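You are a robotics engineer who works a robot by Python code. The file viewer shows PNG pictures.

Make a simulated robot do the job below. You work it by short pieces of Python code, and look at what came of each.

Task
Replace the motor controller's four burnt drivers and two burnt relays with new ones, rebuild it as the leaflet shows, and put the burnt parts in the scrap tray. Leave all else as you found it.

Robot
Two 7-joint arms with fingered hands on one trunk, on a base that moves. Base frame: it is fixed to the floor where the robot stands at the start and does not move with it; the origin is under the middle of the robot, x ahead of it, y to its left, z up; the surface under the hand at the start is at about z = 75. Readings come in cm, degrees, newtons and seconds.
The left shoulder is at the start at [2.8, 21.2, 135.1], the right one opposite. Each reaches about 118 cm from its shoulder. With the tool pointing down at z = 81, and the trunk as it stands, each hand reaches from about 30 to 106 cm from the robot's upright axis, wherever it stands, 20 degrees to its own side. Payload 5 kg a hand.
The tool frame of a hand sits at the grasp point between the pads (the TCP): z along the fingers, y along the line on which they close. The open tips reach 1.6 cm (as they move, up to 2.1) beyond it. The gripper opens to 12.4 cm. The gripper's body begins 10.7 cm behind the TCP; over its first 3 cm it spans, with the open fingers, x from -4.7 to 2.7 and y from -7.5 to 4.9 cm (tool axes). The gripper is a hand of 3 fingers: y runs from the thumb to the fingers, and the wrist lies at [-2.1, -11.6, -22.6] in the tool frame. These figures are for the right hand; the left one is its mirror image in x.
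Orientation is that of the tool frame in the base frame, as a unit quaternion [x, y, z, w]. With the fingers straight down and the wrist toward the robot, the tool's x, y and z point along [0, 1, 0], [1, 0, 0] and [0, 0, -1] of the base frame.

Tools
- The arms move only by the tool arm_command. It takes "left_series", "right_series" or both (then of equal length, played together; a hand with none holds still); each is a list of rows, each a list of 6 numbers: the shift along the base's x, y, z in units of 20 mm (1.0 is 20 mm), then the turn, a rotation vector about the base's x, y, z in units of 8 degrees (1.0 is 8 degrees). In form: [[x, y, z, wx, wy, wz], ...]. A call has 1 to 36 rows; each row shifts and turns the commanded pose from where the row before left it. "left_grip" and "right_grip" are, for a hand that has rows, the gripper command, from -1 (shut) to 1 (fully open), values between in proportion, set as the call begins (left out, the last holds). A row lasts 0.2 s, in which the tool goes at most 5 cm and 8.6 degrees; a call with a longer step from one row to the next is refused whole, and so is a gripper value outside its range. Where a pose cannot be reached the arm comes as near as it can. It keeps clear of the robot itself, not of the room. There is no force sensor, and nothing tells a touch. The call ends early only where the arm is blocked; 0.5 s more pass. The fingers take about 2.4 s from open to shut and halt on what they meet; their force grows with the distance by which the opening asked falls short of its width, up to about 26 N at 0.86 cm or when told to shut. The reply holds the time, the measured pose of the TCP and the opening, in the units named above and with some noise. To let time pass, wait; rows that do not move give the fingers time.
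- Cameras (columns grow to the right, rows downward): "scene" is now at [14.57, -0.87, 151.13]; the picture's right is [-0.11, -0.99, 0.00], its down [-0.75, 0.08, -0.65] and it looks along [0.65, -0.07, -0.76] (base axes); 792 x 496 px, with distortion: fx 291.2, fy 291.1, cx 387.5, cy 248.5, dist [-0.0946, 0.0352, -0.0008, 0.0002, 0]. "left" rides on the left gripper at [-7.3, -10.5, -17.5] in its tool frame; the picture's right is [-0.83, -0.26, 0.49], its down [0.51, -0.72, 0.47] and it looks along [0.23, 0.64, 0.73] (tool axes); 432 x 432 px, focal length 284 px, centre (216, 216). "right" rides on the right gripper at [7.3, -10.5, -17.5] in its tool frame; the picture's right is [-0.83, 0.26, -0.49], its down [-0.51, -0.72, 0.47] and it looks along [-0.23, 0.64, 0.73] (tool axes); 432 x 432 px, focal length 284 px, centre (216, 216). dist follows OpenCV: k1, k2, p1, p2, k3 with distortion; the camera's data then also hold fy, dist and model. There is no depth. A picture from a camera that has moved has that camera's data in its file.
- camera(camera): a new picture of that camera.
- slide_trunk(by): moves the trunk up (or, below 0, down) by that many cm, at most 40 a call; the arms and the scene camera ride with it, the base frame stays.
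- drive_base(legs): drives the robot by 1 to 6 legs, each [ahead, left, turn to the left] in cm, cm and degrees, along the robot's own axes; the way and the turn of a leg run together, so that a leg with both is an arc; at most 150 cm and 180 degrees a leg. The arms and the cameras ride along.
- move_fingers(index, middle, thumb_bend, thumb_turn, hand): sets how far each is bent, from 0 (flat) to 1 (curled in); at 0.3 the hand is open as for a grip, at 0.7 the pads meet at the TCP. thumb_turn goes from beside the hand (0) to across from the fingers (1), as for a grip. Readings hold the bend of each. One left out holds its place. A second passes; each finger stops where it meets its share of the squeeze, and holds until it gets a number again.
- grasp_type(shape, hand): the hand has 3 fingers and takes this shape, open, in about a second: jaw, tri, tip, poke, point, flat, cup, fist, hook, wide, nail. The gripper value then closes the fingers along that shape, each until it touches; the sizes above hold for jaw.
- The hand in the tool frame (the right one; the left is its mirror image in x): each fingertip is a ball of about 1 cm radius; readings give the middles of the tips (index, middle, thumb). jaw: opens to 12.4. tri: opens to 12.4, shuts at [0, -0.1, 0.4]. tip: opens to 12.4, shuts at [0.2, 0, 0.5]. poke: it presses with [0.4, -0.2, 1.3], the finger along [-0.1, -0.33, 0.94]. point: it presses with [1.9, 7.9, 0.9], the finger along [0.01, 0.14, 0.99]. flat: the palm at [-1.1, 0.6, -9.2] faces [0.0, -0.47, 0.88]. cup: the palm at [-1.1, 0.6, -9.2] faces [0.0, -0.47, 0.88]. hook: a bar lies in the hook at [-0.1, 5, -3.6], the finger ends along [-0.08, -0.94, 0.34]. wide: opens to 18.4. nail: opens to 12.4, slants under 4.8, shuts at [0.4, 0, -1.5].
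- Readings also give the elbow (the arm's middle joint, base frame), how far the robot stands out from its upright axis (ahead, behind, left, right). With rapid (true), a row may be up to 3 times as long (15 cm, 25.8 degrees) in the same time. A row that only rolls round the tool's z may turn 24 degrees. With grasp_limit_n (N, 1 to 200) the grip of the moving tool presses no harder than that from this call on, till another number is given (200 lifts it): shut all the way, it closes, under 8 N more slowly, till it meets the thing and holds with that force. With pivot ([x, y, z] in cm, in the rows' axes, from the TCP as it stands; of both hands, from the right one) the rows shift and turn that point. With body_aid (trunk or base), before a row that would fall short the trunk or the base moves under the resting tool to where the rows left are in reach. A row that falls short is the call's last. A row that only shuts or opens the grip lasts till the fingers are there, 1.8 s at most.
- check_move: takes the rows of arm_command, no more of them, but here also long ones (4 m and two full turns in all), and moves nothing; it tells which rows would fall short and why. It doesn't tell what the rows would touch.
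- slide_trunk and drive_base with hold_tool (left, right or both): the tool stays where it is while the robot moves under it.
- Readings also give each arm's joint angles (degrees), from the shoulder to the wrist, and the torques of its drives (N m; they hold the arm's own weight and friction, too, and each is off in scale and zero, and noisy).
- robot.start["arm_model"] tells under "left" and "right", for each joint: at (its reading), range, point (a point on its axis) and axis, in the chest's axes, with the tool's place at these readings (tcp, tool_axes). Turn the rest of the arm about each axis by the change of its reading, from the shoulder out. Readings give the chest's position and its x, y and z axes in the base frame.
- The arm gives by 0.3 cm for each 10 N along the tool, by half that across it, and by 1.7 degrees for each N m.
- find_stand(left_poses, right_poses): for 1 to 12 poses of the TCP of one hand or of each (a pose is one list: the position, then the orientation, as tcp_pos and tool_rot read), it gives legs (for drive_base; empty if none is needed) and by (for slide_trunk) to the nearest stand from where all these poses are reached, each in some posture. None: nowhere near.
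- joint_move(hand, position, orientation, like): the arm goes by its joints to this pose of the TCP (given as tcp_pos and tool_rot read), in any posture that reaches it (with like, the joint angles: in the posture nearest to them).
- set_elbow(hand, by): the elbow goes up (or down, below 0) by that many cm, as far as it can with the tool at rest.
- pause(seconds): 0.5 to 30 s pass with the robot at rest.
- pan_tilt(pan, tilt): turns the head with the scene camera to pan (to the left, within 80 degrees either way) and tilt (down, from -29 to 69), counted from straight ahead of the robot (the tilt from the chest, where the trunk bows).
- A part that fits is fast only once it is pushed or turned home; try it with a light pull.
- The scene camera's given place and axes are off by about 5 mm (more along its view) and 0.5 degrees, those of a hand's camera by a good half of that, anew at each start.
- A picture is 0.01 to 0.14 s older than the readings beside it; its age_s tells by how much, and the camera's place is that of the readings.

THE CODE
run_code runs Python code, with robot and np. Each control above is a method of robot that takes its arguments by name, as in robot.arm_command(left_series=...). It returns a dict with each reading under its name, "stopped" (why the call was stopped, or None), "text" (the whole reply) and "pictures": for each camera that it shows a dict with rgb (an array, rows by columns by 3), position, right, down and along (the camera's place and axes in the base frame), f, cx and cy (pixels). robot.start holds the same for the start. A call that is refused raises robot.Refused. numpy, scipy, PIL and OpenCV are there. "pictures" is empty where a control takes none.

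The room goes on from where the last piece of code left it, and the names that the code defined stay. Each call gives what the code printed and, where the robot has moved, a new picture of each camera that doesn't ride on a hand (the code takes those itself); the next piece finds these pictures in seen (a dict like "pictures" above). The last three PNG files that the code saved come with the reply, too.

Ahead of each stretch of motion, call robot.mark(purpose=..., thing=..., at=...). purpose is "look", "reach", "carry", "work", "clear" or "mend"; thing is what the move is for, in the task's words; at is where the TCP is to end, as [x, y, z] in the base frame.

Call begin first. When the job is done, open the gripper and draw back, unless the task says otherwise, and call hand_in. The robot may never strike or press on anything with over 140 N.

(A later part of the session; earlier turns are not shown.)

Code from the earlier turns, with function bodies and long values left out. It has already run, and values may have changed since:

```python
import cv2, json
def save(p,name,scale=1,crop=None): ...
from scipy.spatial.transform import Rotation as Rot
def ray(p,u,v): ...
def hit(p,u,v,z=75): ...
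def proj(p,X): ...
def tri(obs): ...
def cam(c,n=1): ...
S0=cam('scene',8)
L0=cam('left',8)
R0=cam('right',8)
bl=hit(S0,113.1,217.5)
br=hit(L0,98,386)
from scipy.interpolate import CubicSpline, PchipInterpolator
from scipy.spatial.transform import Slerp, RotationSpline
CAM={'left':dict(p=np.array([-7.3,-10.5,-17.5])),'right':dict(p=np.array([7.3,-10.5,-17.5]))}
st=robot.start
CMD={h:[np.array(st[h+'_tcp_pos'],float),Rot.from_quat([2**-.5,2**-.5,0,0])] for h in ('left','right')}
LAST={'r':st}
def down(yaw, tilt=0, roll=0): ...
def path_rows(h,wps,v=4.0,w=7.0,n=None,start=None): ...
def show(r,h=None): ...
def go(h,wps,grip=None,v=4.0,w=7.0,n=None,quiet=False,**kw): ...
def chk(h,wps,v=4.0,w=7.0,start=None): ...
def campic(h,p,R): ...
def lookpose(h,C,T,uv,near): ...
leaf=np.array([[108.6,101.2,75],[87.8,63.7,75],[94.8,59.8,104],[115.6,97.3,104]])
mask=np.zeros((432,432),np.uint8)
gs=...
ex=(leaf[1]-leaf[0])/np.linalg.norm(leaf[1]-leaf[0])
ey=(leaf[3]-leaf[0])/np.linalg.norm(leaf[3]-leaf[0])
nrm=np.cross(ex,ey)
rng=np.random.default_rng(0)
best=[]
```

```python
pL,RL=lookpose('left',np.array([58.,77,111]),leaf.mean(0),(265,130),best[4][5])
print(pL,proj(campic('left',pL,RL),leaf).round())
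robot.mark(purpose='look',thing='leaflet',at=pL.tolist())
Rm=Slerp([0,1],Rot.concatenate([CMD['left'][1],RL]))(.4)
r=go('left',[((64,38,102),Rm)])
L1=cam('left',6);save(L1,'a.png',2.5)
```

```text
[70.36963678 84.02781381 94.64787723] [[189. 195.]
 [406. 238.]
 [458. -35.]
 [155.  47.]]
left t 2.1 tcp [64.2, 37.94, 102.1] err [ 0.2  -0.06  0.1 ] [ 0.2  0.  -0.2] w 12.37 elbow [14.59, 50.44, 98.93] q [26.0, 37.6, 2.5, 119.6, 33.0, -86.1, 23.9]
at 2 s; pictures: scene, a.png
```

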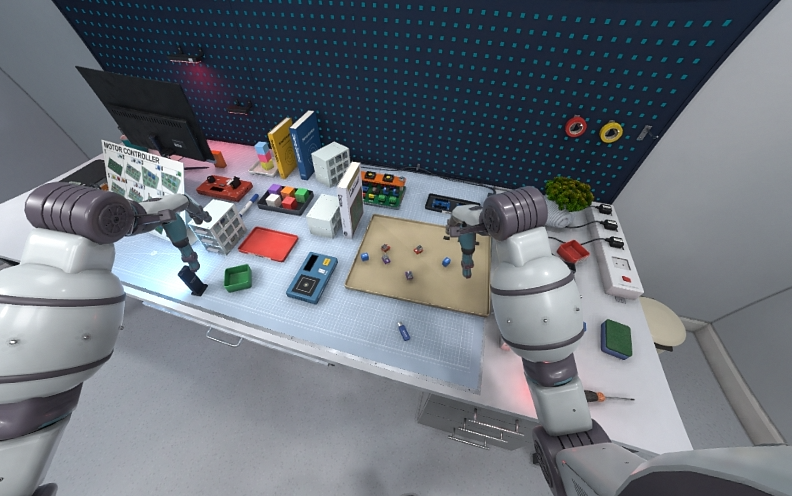

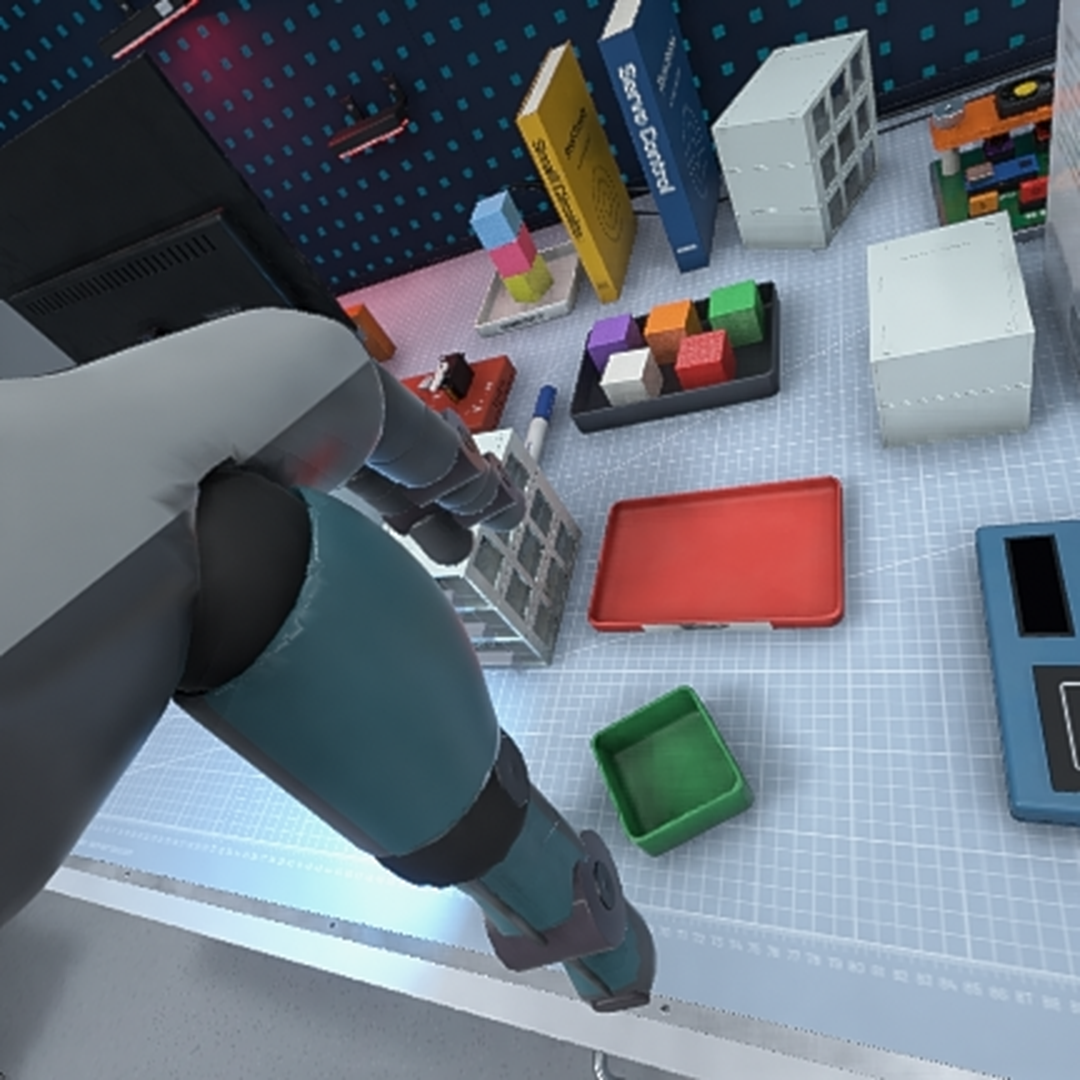

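```python
S1=cam('scene',6)
r=go('left',[((66,60,101),Slerp([0,1],Rot.concatenate([CMD['left'][1],RL]))(.5)),(pL,RL)])
L2=cam('left',24);save(L2,'a.png',3)
```

```text
left t 5.5 tcp [70.51, 84.13, 94.74] err [0.14 0.1  0.09] [-0.1 -0.1 -0. ] w 12.38 elbow [20.02, 57.87, 109.27] q [40.1, 48.7, 17.9, 53.7, 61.3, -58.7, -22.4]
at 5 s; pictures: scene, a.png
```

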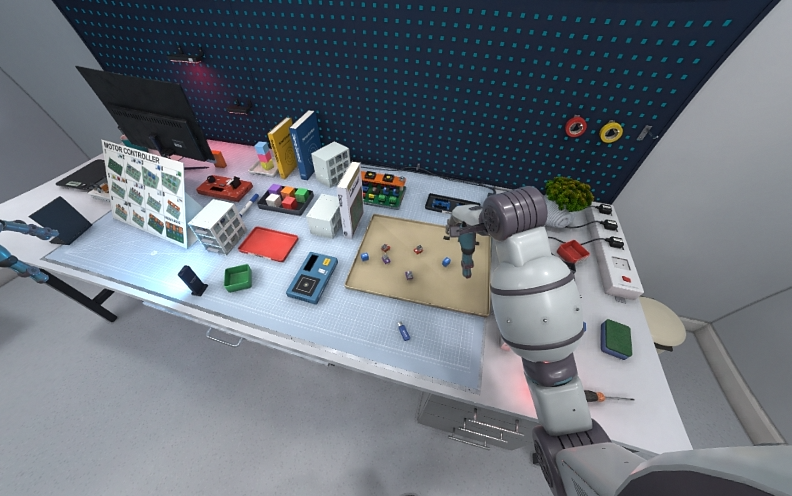

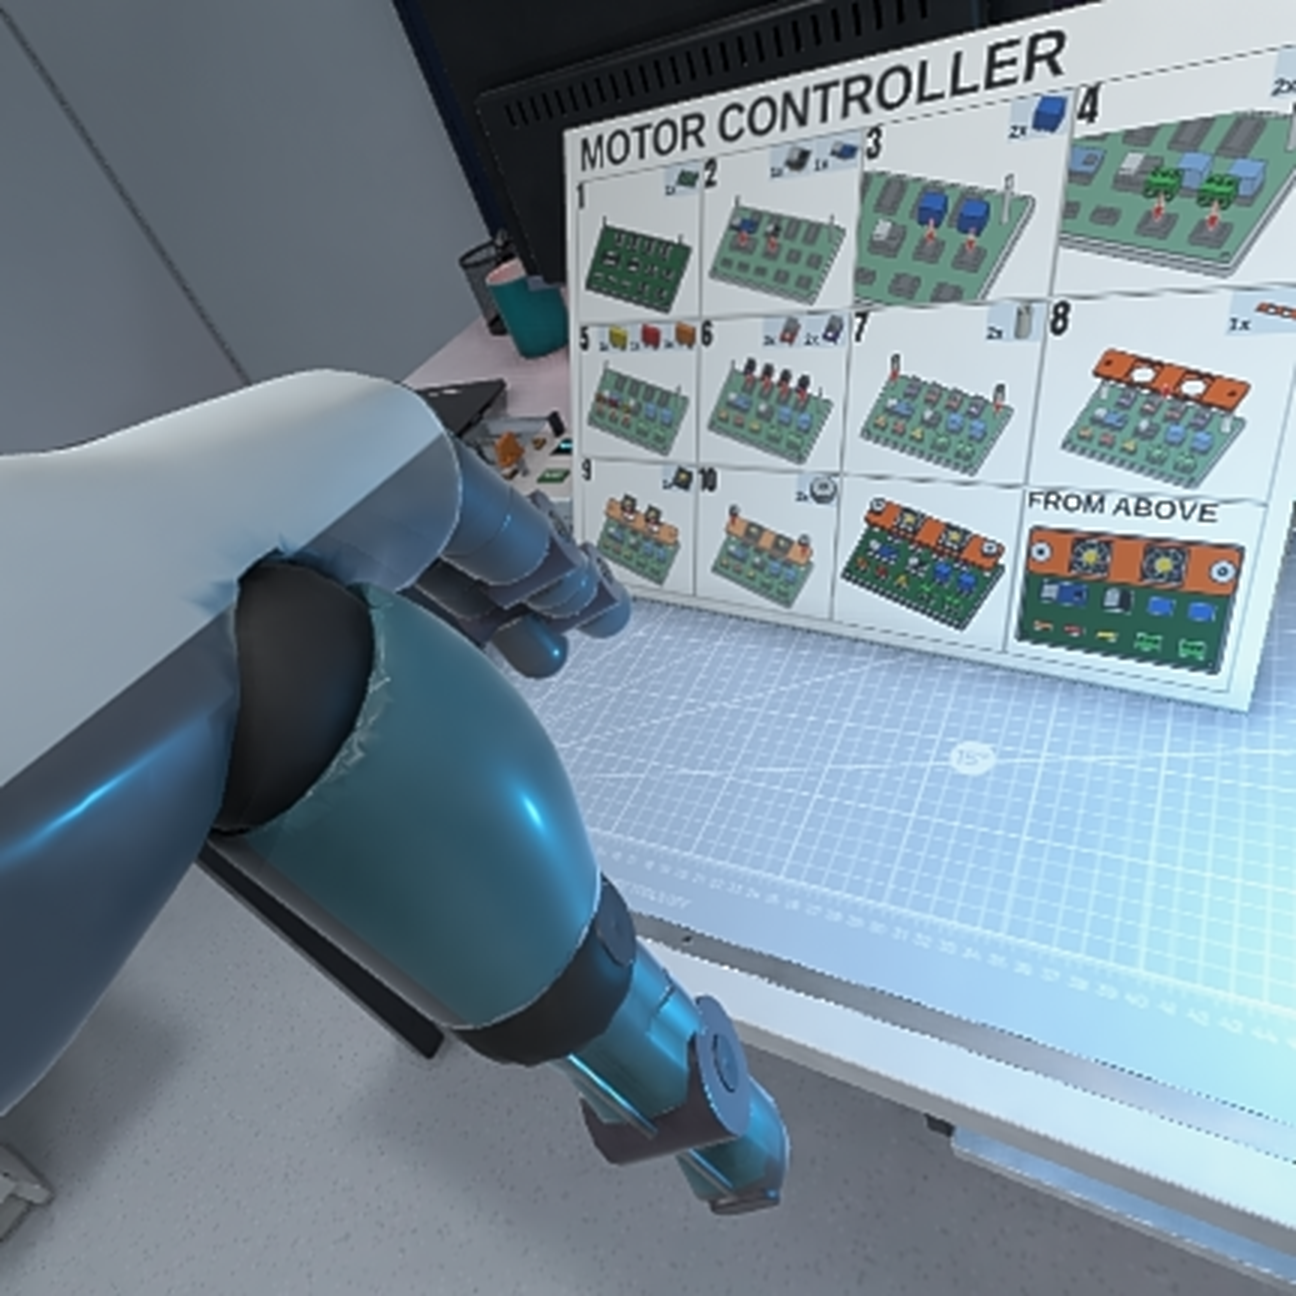

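```python
save(L2,'a.png',14,(228,100,345,162))
save(L2,'b.png',10,(275,25,432,165))
save(L2,'c.png',8,(188,150,425,235))
```

```text
at 5 s; pictures: a.png, b.png, c.png
```

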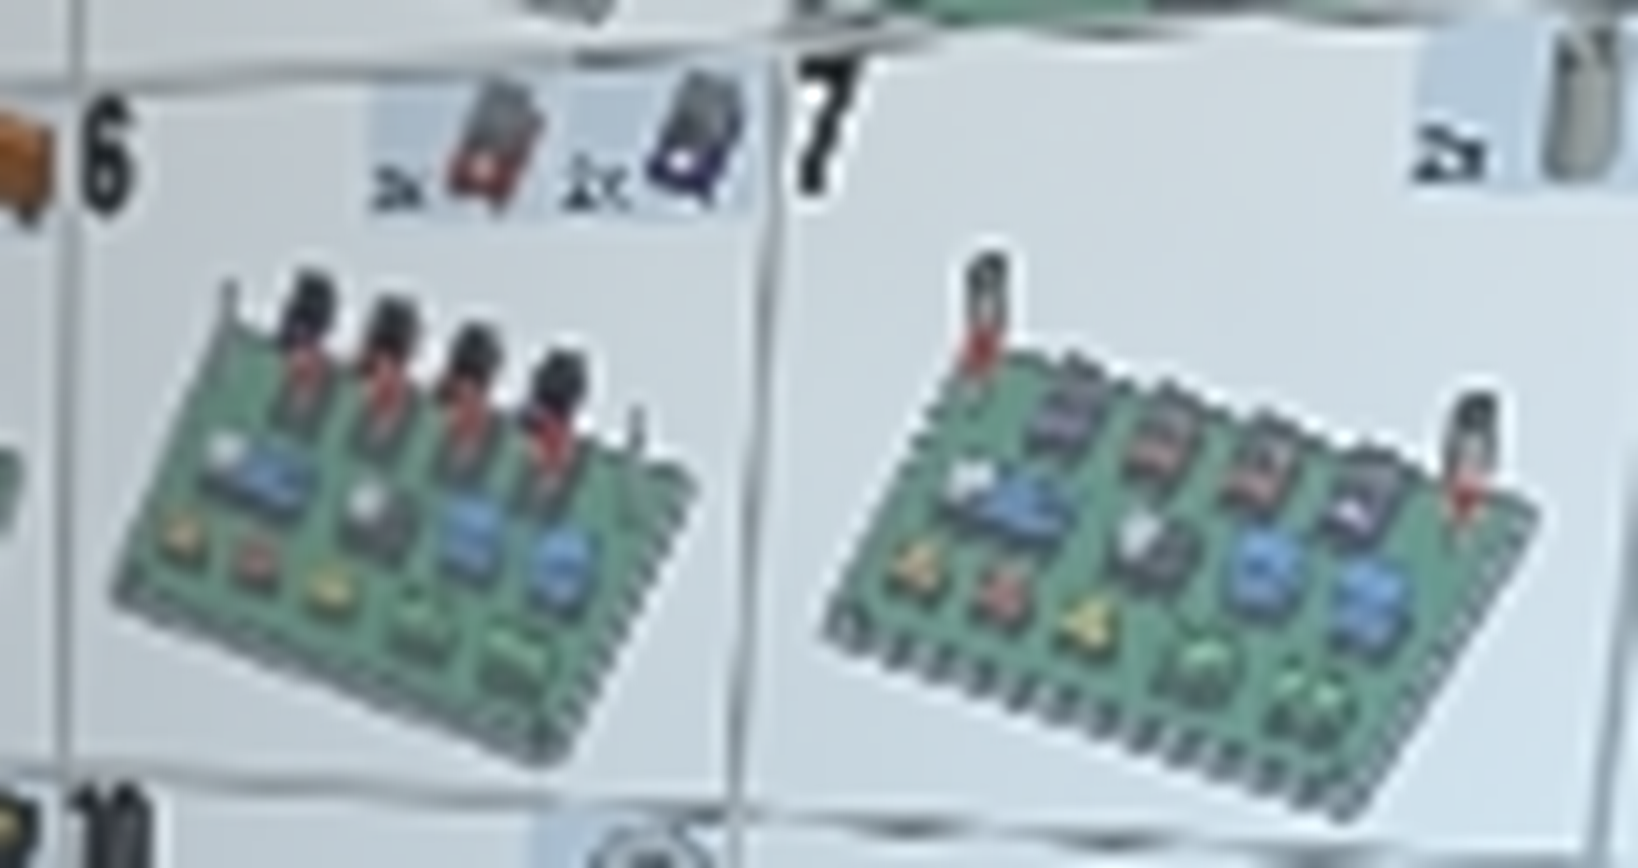

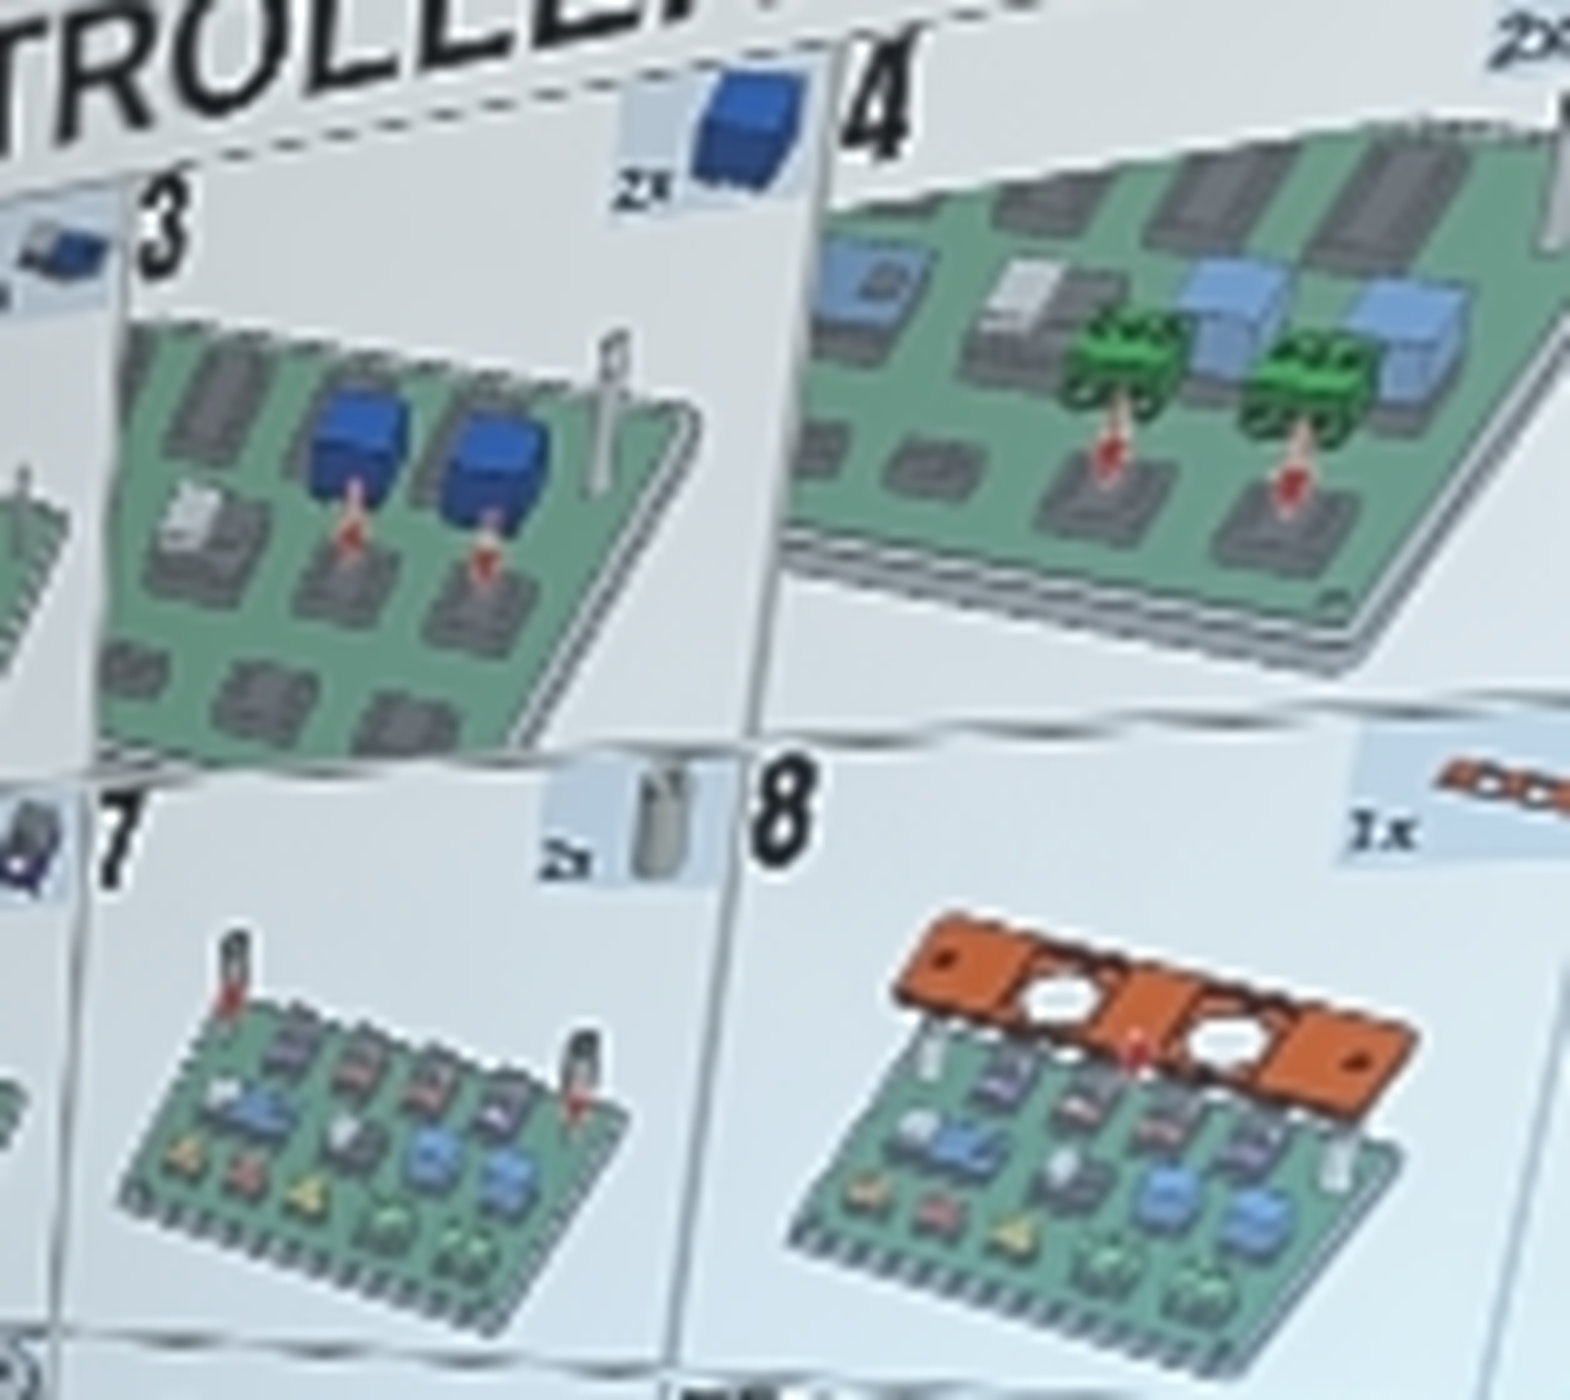

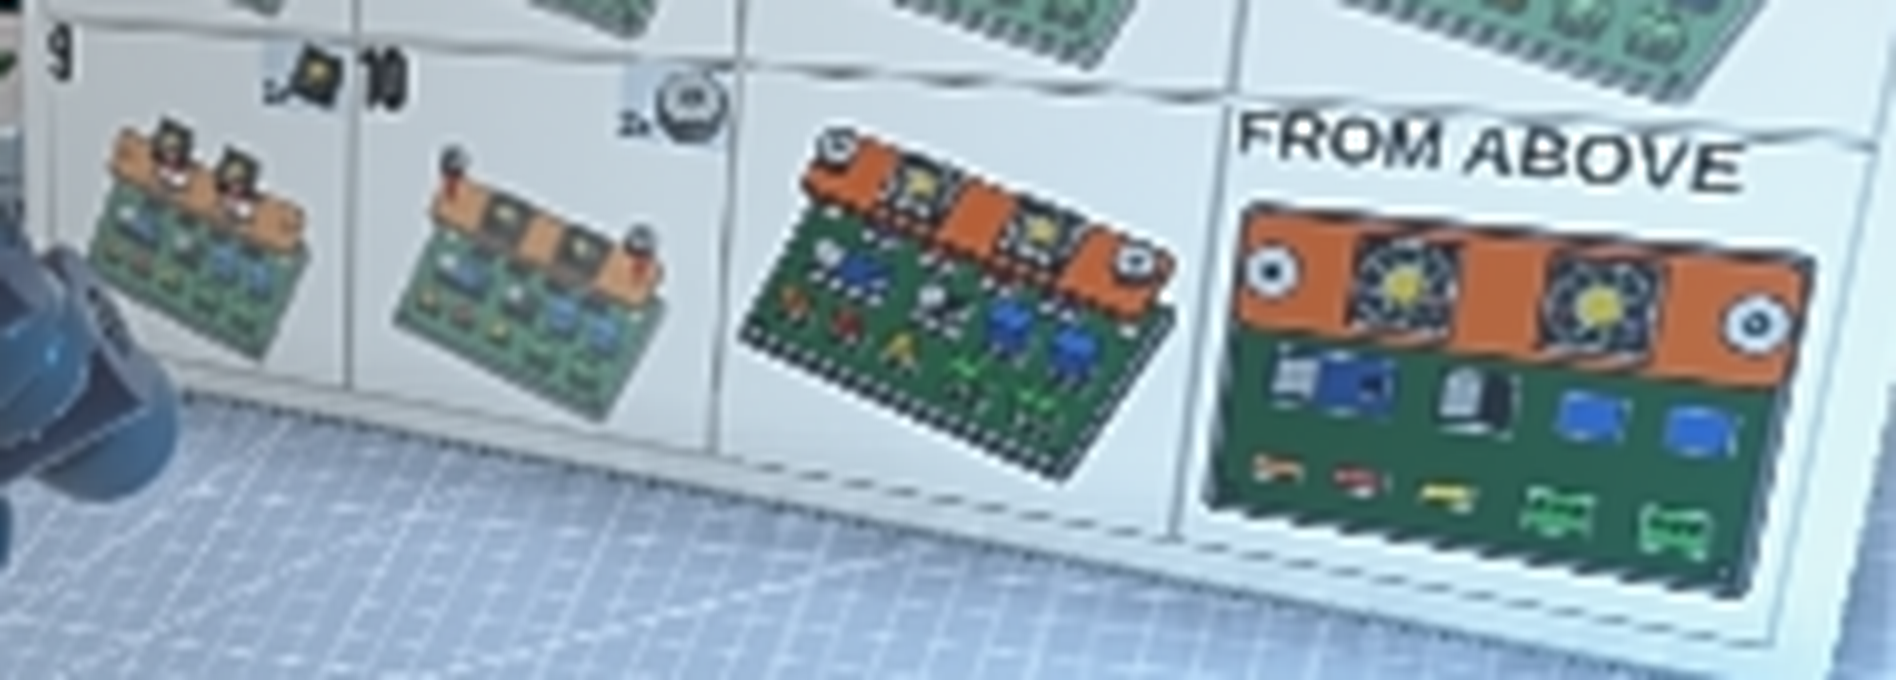

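```python
S2=cam('scene',8)
save(L2,'a.png',20,(230,156,285,206))
print('base edge',[hit(S0,405,494,z).round(1) for z in (10,20,30,40)])
print('wall base',hit(R0,420/2,125/2).round(1),hit(R0,575/2,280/2).round(1),hit(L0,590/2,130/2).round(1), hit(S2,330+640/8,150+165/8).round(1))
print('table edge',[hit(S2,u,v).round(1) for u,v in [(120,288),(200,321),(300,354),(400,385),(480,407)]])
print('cabinet',[hit(S2,u,v,0).round(1) for u,v in [(418,423),(511,450)]])
def pose7(p,R): return list(map(float,p))+R.as_quat().tolist()
for yaws in ([-25],[-85,-25,35],[-115,-25,65]):
    poses=[pose7(p,down(y)) for p in [(118,0,82),(110,-17.4,82)] for y in yaws]+[pose7((116,-3,78),down(-25)),pose7((65,-12,76),down(-25))]
    r=robot.find_stand(right_poses=poses); print(yaws,r['text'])
save(S2,'b.png',4,(250,300,620,496))
```

```text
base edge [array([11.6, -7.3, 10. ]), array([11.8, -6.8, 20. ]), array([12. , -6.4, 30. ]), array([12.2, -5.9, 40. ])]
wall base [130.4 -12.7  75. ] [121.4 -41.5  75. ] [136.6  -1.1  75. ] [125.3 -23.3  75. ]
table edge [array([72.4, 80.7, 75. ]), array([57.9, 49.9, 75. ]), array([45.4, 19.3, 75. ]), array([34.8, -6.2, 75. ]), array([ 27.4, -24.7,  75. ])]
cabinet [array([ 36.9, -17.5,   0. ]), array([ 20.9, -56.6,   0. ])]
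[-25] legs: [[37.5, 22.5, 0.0]]
by: 0.0
[-85, -25, 35] legs: [[37.5, 37.5, 0.0]]
by: -10.0
[-115, -25, 65] legs: [[45.0, 37.5, 0.0]]
by: -10.0
at 5 s; pictures: scene, a.png, b.png
```

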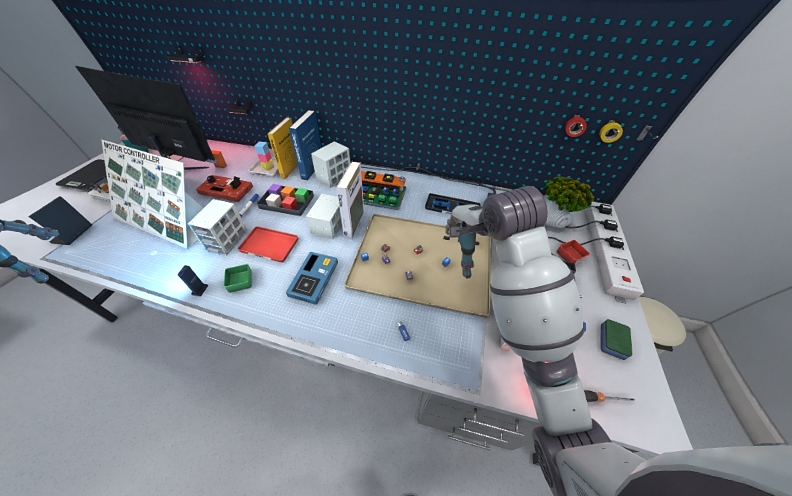

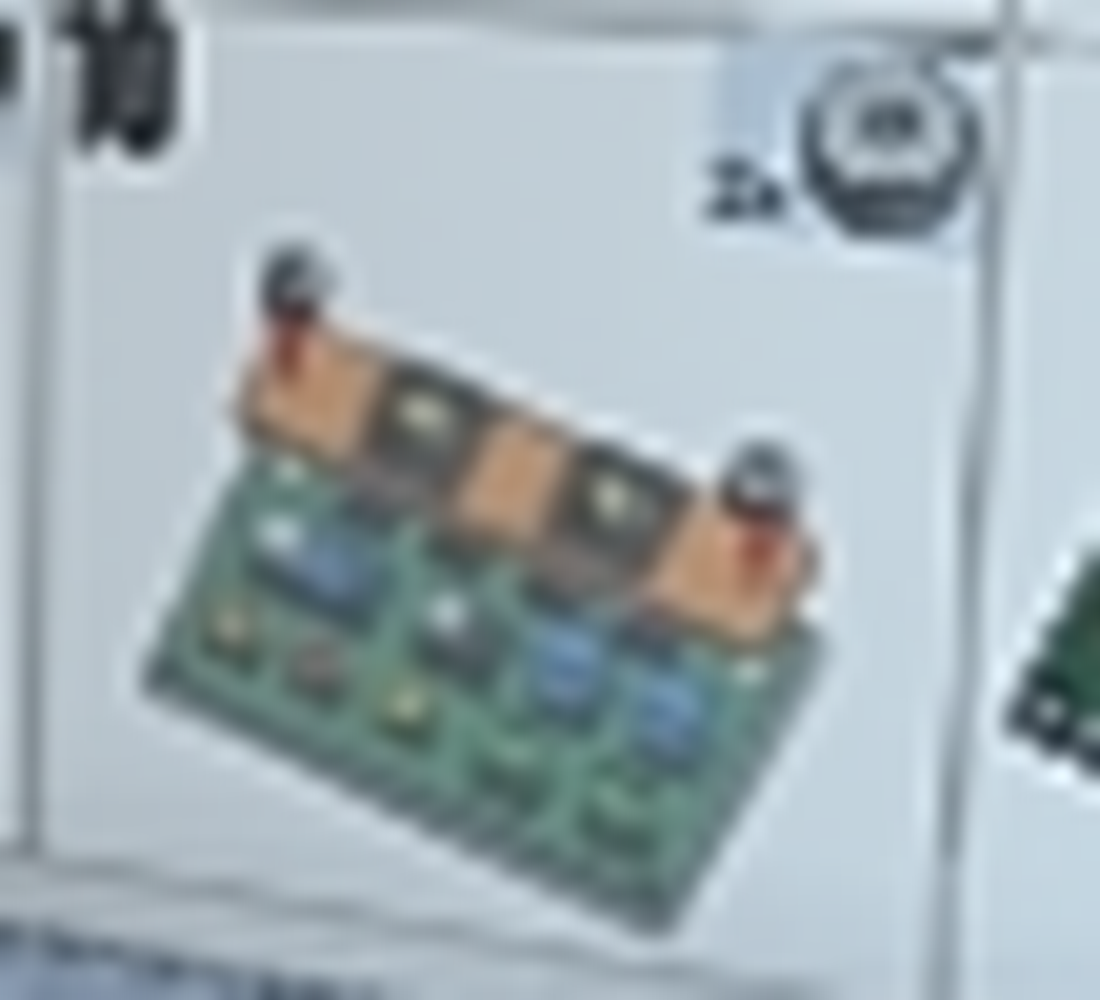

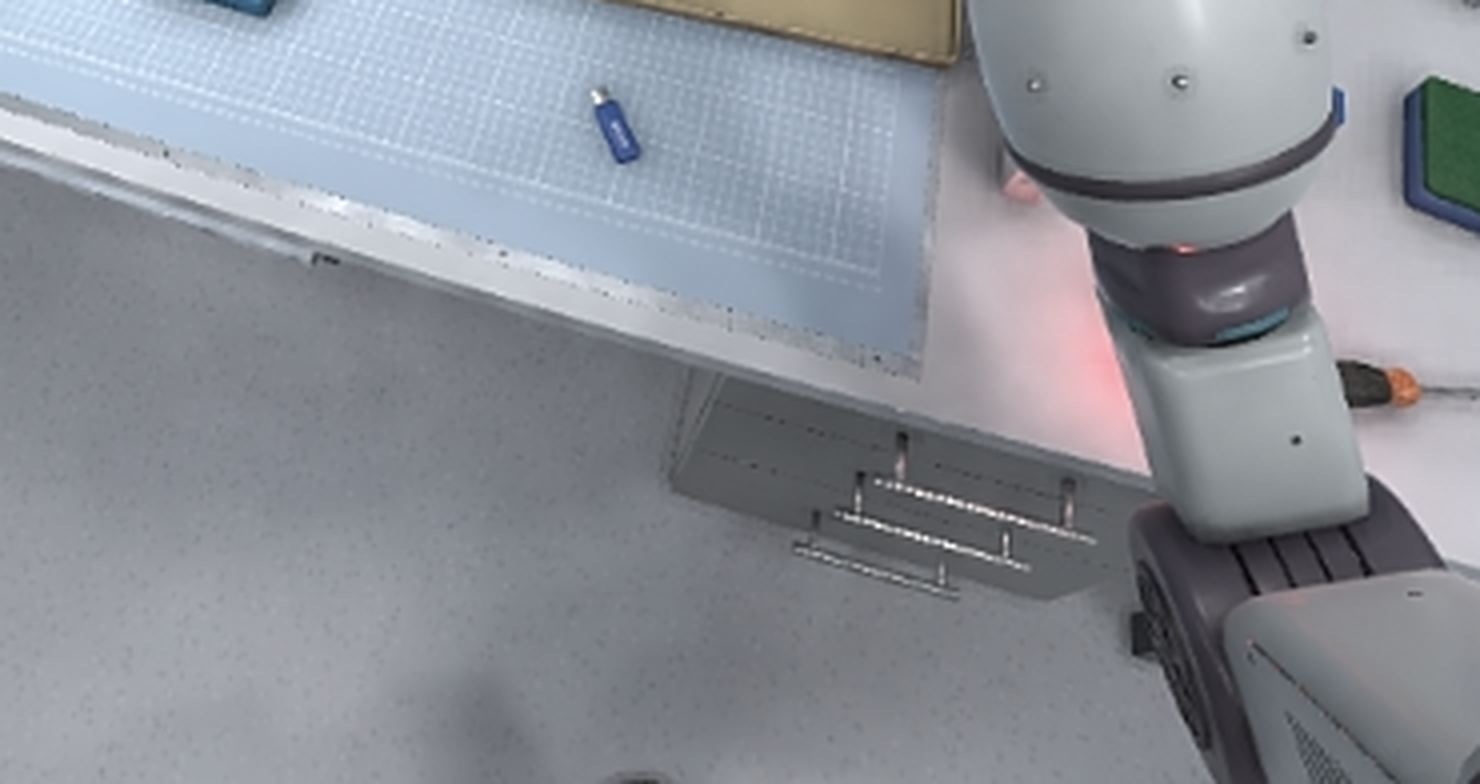

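```python
lab=hit(S0,200+475/8,170+690/8,75.6);print(lab)
p2,R2=lookpose('left',np.array([48.,33,100]),lab,(300,230),down(0,25))
print(p2,R2.as_matrix().T.round(2))
wp=[((62,60,100),Slerp([0,1],Rot.concatenate([CMD['left'][1],R2]))(.5)),(p2,R2)]
chk('left',wp)
```

```text
[80.72225053 35.83890129 75.6       ]
[64.11694376 41.46183225 88.23430756] [[-0.05  1.    0.03]
 [ 0.92  0.03  0.39]
 [ 0.39  0.05 -0.92]]
14 every row is in reach
left fingertips at the last pose, as now bent (base frame): [[71.0, 40.8, 90.6], [70.9, 43.3, 90.6], [57.7, 41.3, 85.2]]
at 5 s; pictures: scene
```

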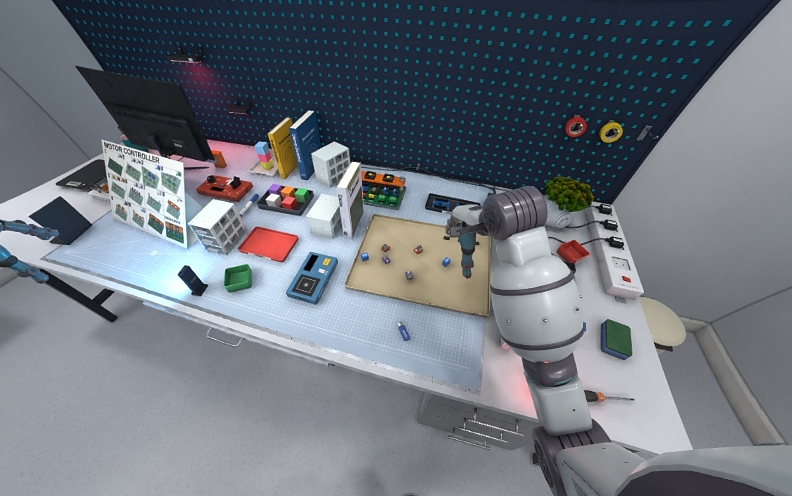

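```python
p2,R2=lookpose('left',np.array([54.,31,93]),lab,(320,330),down(0,45))
print(p2,R2.as_matrix().T.round(2), p2+R2.apply([0,-7.2,0.2]),p2+R2.apply([0,7.2,0.2]),p2+R2.apply([2.1,-11.6,-22.6]))
print('lamp top',[hit(S2,183,267,z).round() for z in (84,88,92)],hit(S2,200,291).round())
wp=[((66,60,101),Slerp([0,1],Rot.concatenate([CMD['left'][1],R2]))(.4)),(p2,R2)]
chk('left',wp)
```

```text
[73.47257615 38.9708219  87.7966572 ] [[-0.03  1.    0.02]
 [ 0.72  0.01  0.69]
 [ 0.69  0.03 -0.72]] [68.42446632 38.90413168 82.65932914] [78.79786306 39.05050232 92.64588089] [49.39305321 40.21774982 96.06416866]
lamp top [array([72., 55., 84.]), array([68., 51., 88.]), array([65., 48., 92.])] [69. 53. 75.]
15 every row is in reach
left fingertips at the last pose, as now bent (base frame): [[79.0, 38.2, 92.4], [79.0, 40.7, 92.4], [68.5, 38.9, 82.6]]
at 5 s; pictures: scene
```

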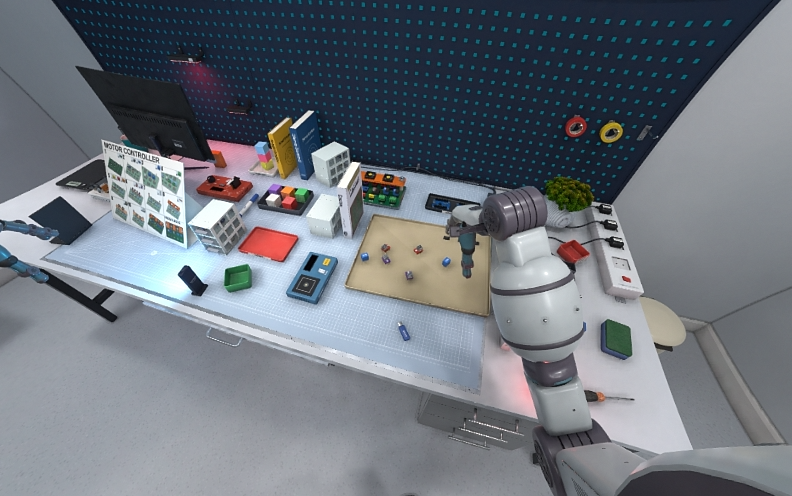

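```python
p2,R2=lookpose('left',np.array([50.,28,97]),lab,(320,330),down(0,45))
print(p2,p2+R2.apply([0,-7.2,0.2]))
sl=Slerp([0,1],Rot.concatenate([CMD['left'][1],R2]))
robot.mark(purpose='look',thing='scrap tray',at=p2.tolist())
r=go('left',[((68,64,101),sl(.35)),((68,46,99),sl(.75)),(p2,R2)])
L3=cam('left',16);save(L3,'a.png',2.5)
uv=proj(L3,lab).astype(int); save(L3,'b.png',10,(uv[0]-60,uv[1]-40,uv[0]+60,uv[1]+30))
robot.mark(purpose='look',thing='room between the robot and the bench',at=p2.tolist())
r=robot.pan_tilt(pan=-6,tilt=69); print(r['text'])
S3=cam('scene',4);save(S3,'c.png',2)
```

```text
[68.88955826 37.06071168 91.44319405] [63.69453683 36.876051   86.45744909]
left t 8.9 tcp [69.04, 37.16, 91.47] err [0.15 0.1  0.03] [ 0.1  0.2 -0.1] w 12.38 elbow [3.05, 33.03, 88.46] q [9.0, 13.2, 10.5, 112.9, 13.8, -31.2, -1.9]
t: 10.1
left_tcp_pos: [69.04, 37.17, 91.47]
left_tool_rot: [0.639, 0.68, 0.278, 0.228]
left_grip_width: 12.38
left_shape: jaw
left_bend: [0.3, 0.3, 0.3, 0.97]
left_fingertips: [[-0.93, 7.04, 0.42], [1.61, 7.2, 0.47], [-0.05, -7.18, 0.25]]
left_joint angles: [9.0, 13.2, 10.5, 112.9, 14.0, -31.2, -1.8]
left_joint torques: [14.48, 10.0, 6.47, 18.59, 0.37, 2.21, -0.19]
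left_elbow: [2.97, 32.88, 88.76]
right_tcp_pos: [60.72, -24.74, 95.46]
right_tool_rot: [0.707, 0.707, 0.0, 0.0]
right_grip_width: 12.38
right_shape: jaw
right_bend: [0.3, 0.3, 0.3, 0.97]
right_fingertips: [[0.83, 7.09, 0.41], [-1.63, 7.27, 0.5], [-0.01, -7.21, 0.26]]
right_joint angles: [24.4, 16.5, -2.6, 124.0, 13.7, -96.2, 11.3]
right_joint torques: [20.14, 9.24, 5.43, 13.01, 0.18, 0.83, 0.31]
right_elbow: [15.2, -34.46, 90.52]
trunk travel left (down, up): [-53.4, 2.9]
robot x, y, heading: [-0.04, 0.16, 0.2]
stands out: [75.9, 26.0, 44.0, 42.1]
chest position: [0.89, -0.11, 135.59]
chest axes: [[0.9724, 0.0, -0.2332], [0.0, 1.0, 0.0], [0.2332, 0.0, 0.9724]]
head pan, tilt: [-5.9, 68.8]
at 10 s; pictures: scene, a.png, b.png, c.png
```

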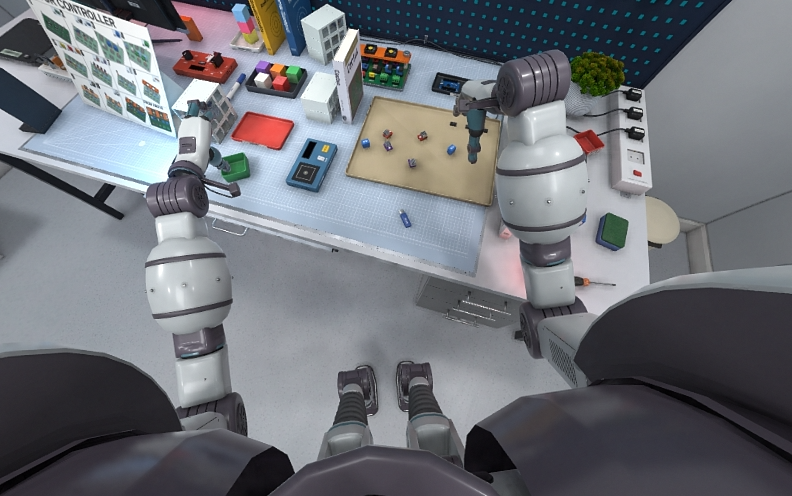

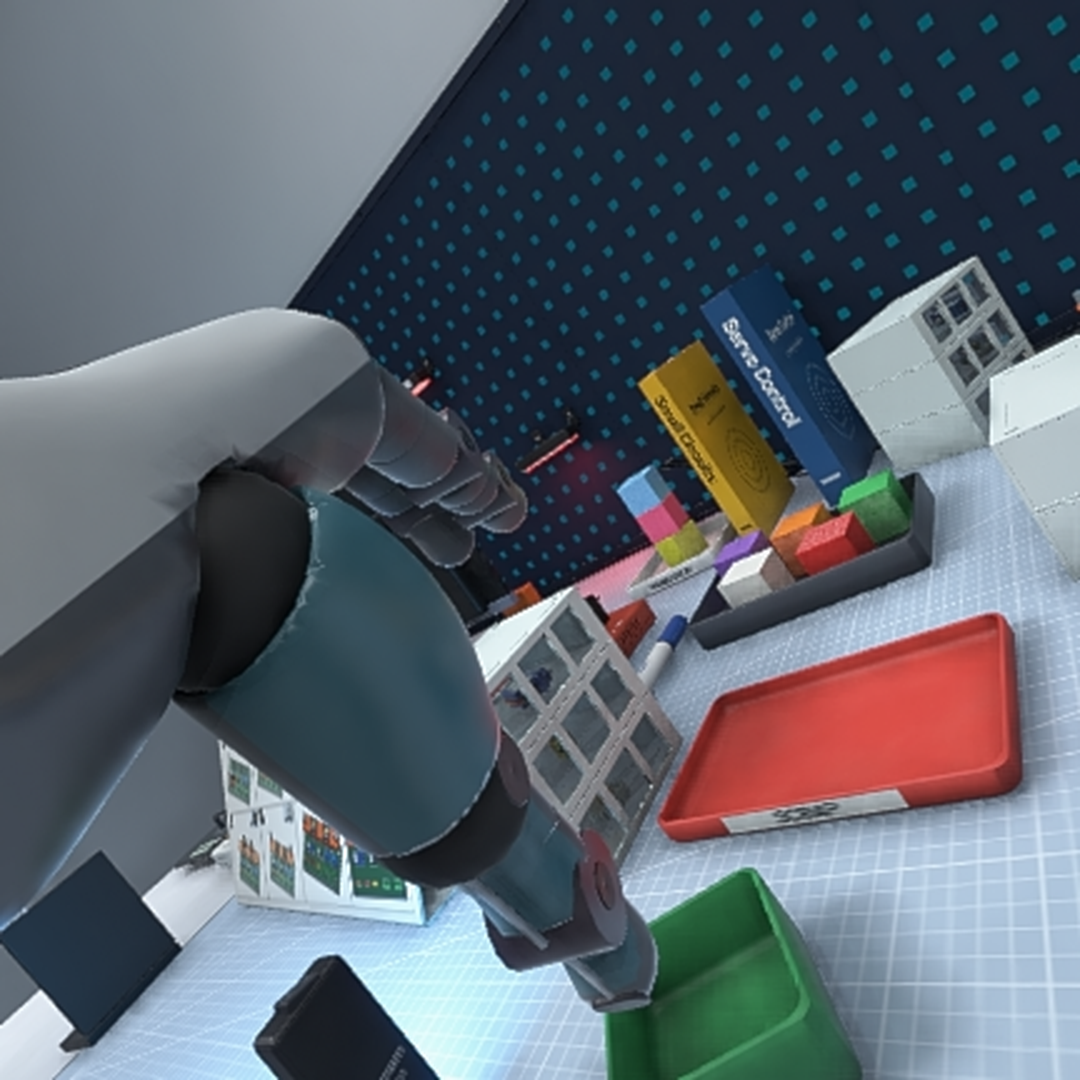

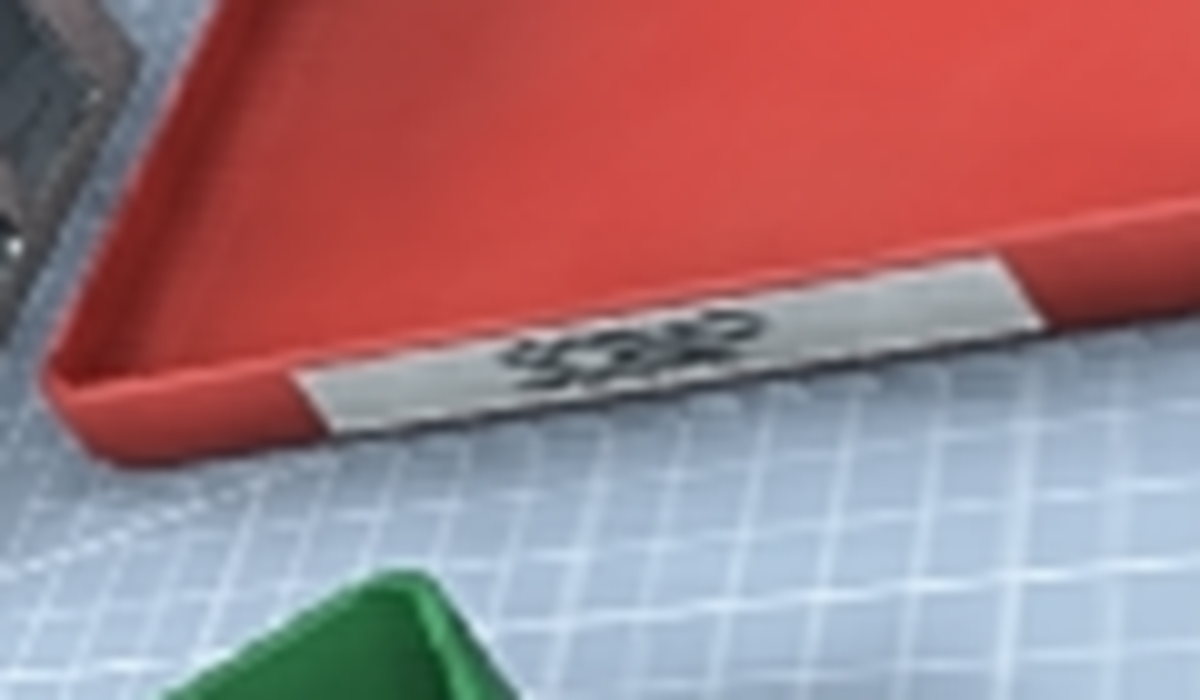

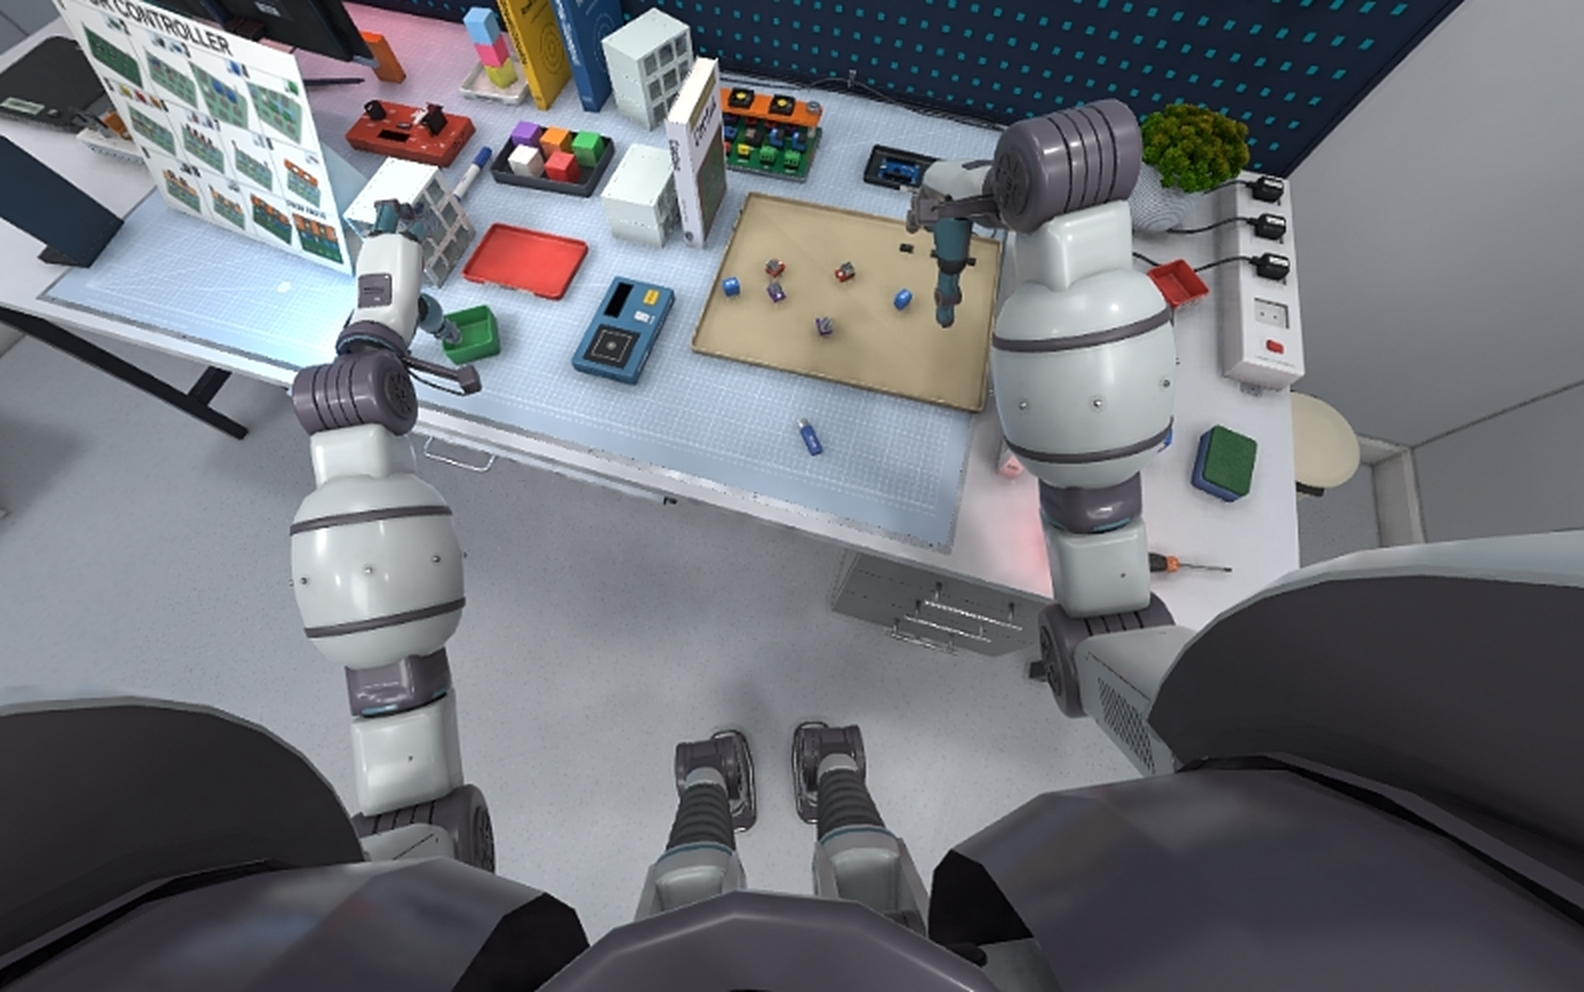

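```python
a0=np.radians(-22.3); nn=np.array([np.cos(a0),np.sin(a0),0]); tt=np.array([-np.sin(a0),np.cos(a0),0])
def NT(X): X=np.array(X,float); return np.array([X@nn,X@tt,X[2]]).round(1)
def W(n,t,z): return n*nn+t*tt+np.array([0,0,z])
save(L0,'a.png',6,(280,0,432,260))
save(S2,'b.png',10,(300,130,410,245))
save(R0,'c.png',5,(240,270,432,432))
print('green book base',NT(hit(R0,575/2,724/2)),NT(hit(R0,555/2,705/2)))
print('drawer',NT(hit(S3,335,250,66)),NT(hit(S3,246,235,68)))
print('edge',NT(hit(S3,400,262)),NT(hit(S3,250,215)))
print('feet',hit(S3,410,362,3),hit(S3,365,366,3))
```

```text
green book base [ 78.9 -20.4  75. ] [ 78.7 -18.2  75. ]
drawer [37.3 28.4 66. ] [33.5 56.2 68. ]
edge [36.2  7.9 75. ] [37.7 53.5 75. ]
feet [ 10.07872726 -11.04389333   3.        ] [10.47100744 10.25148029  3.        ]
at 10 s; pictures: a.png, b.png, c.png
```

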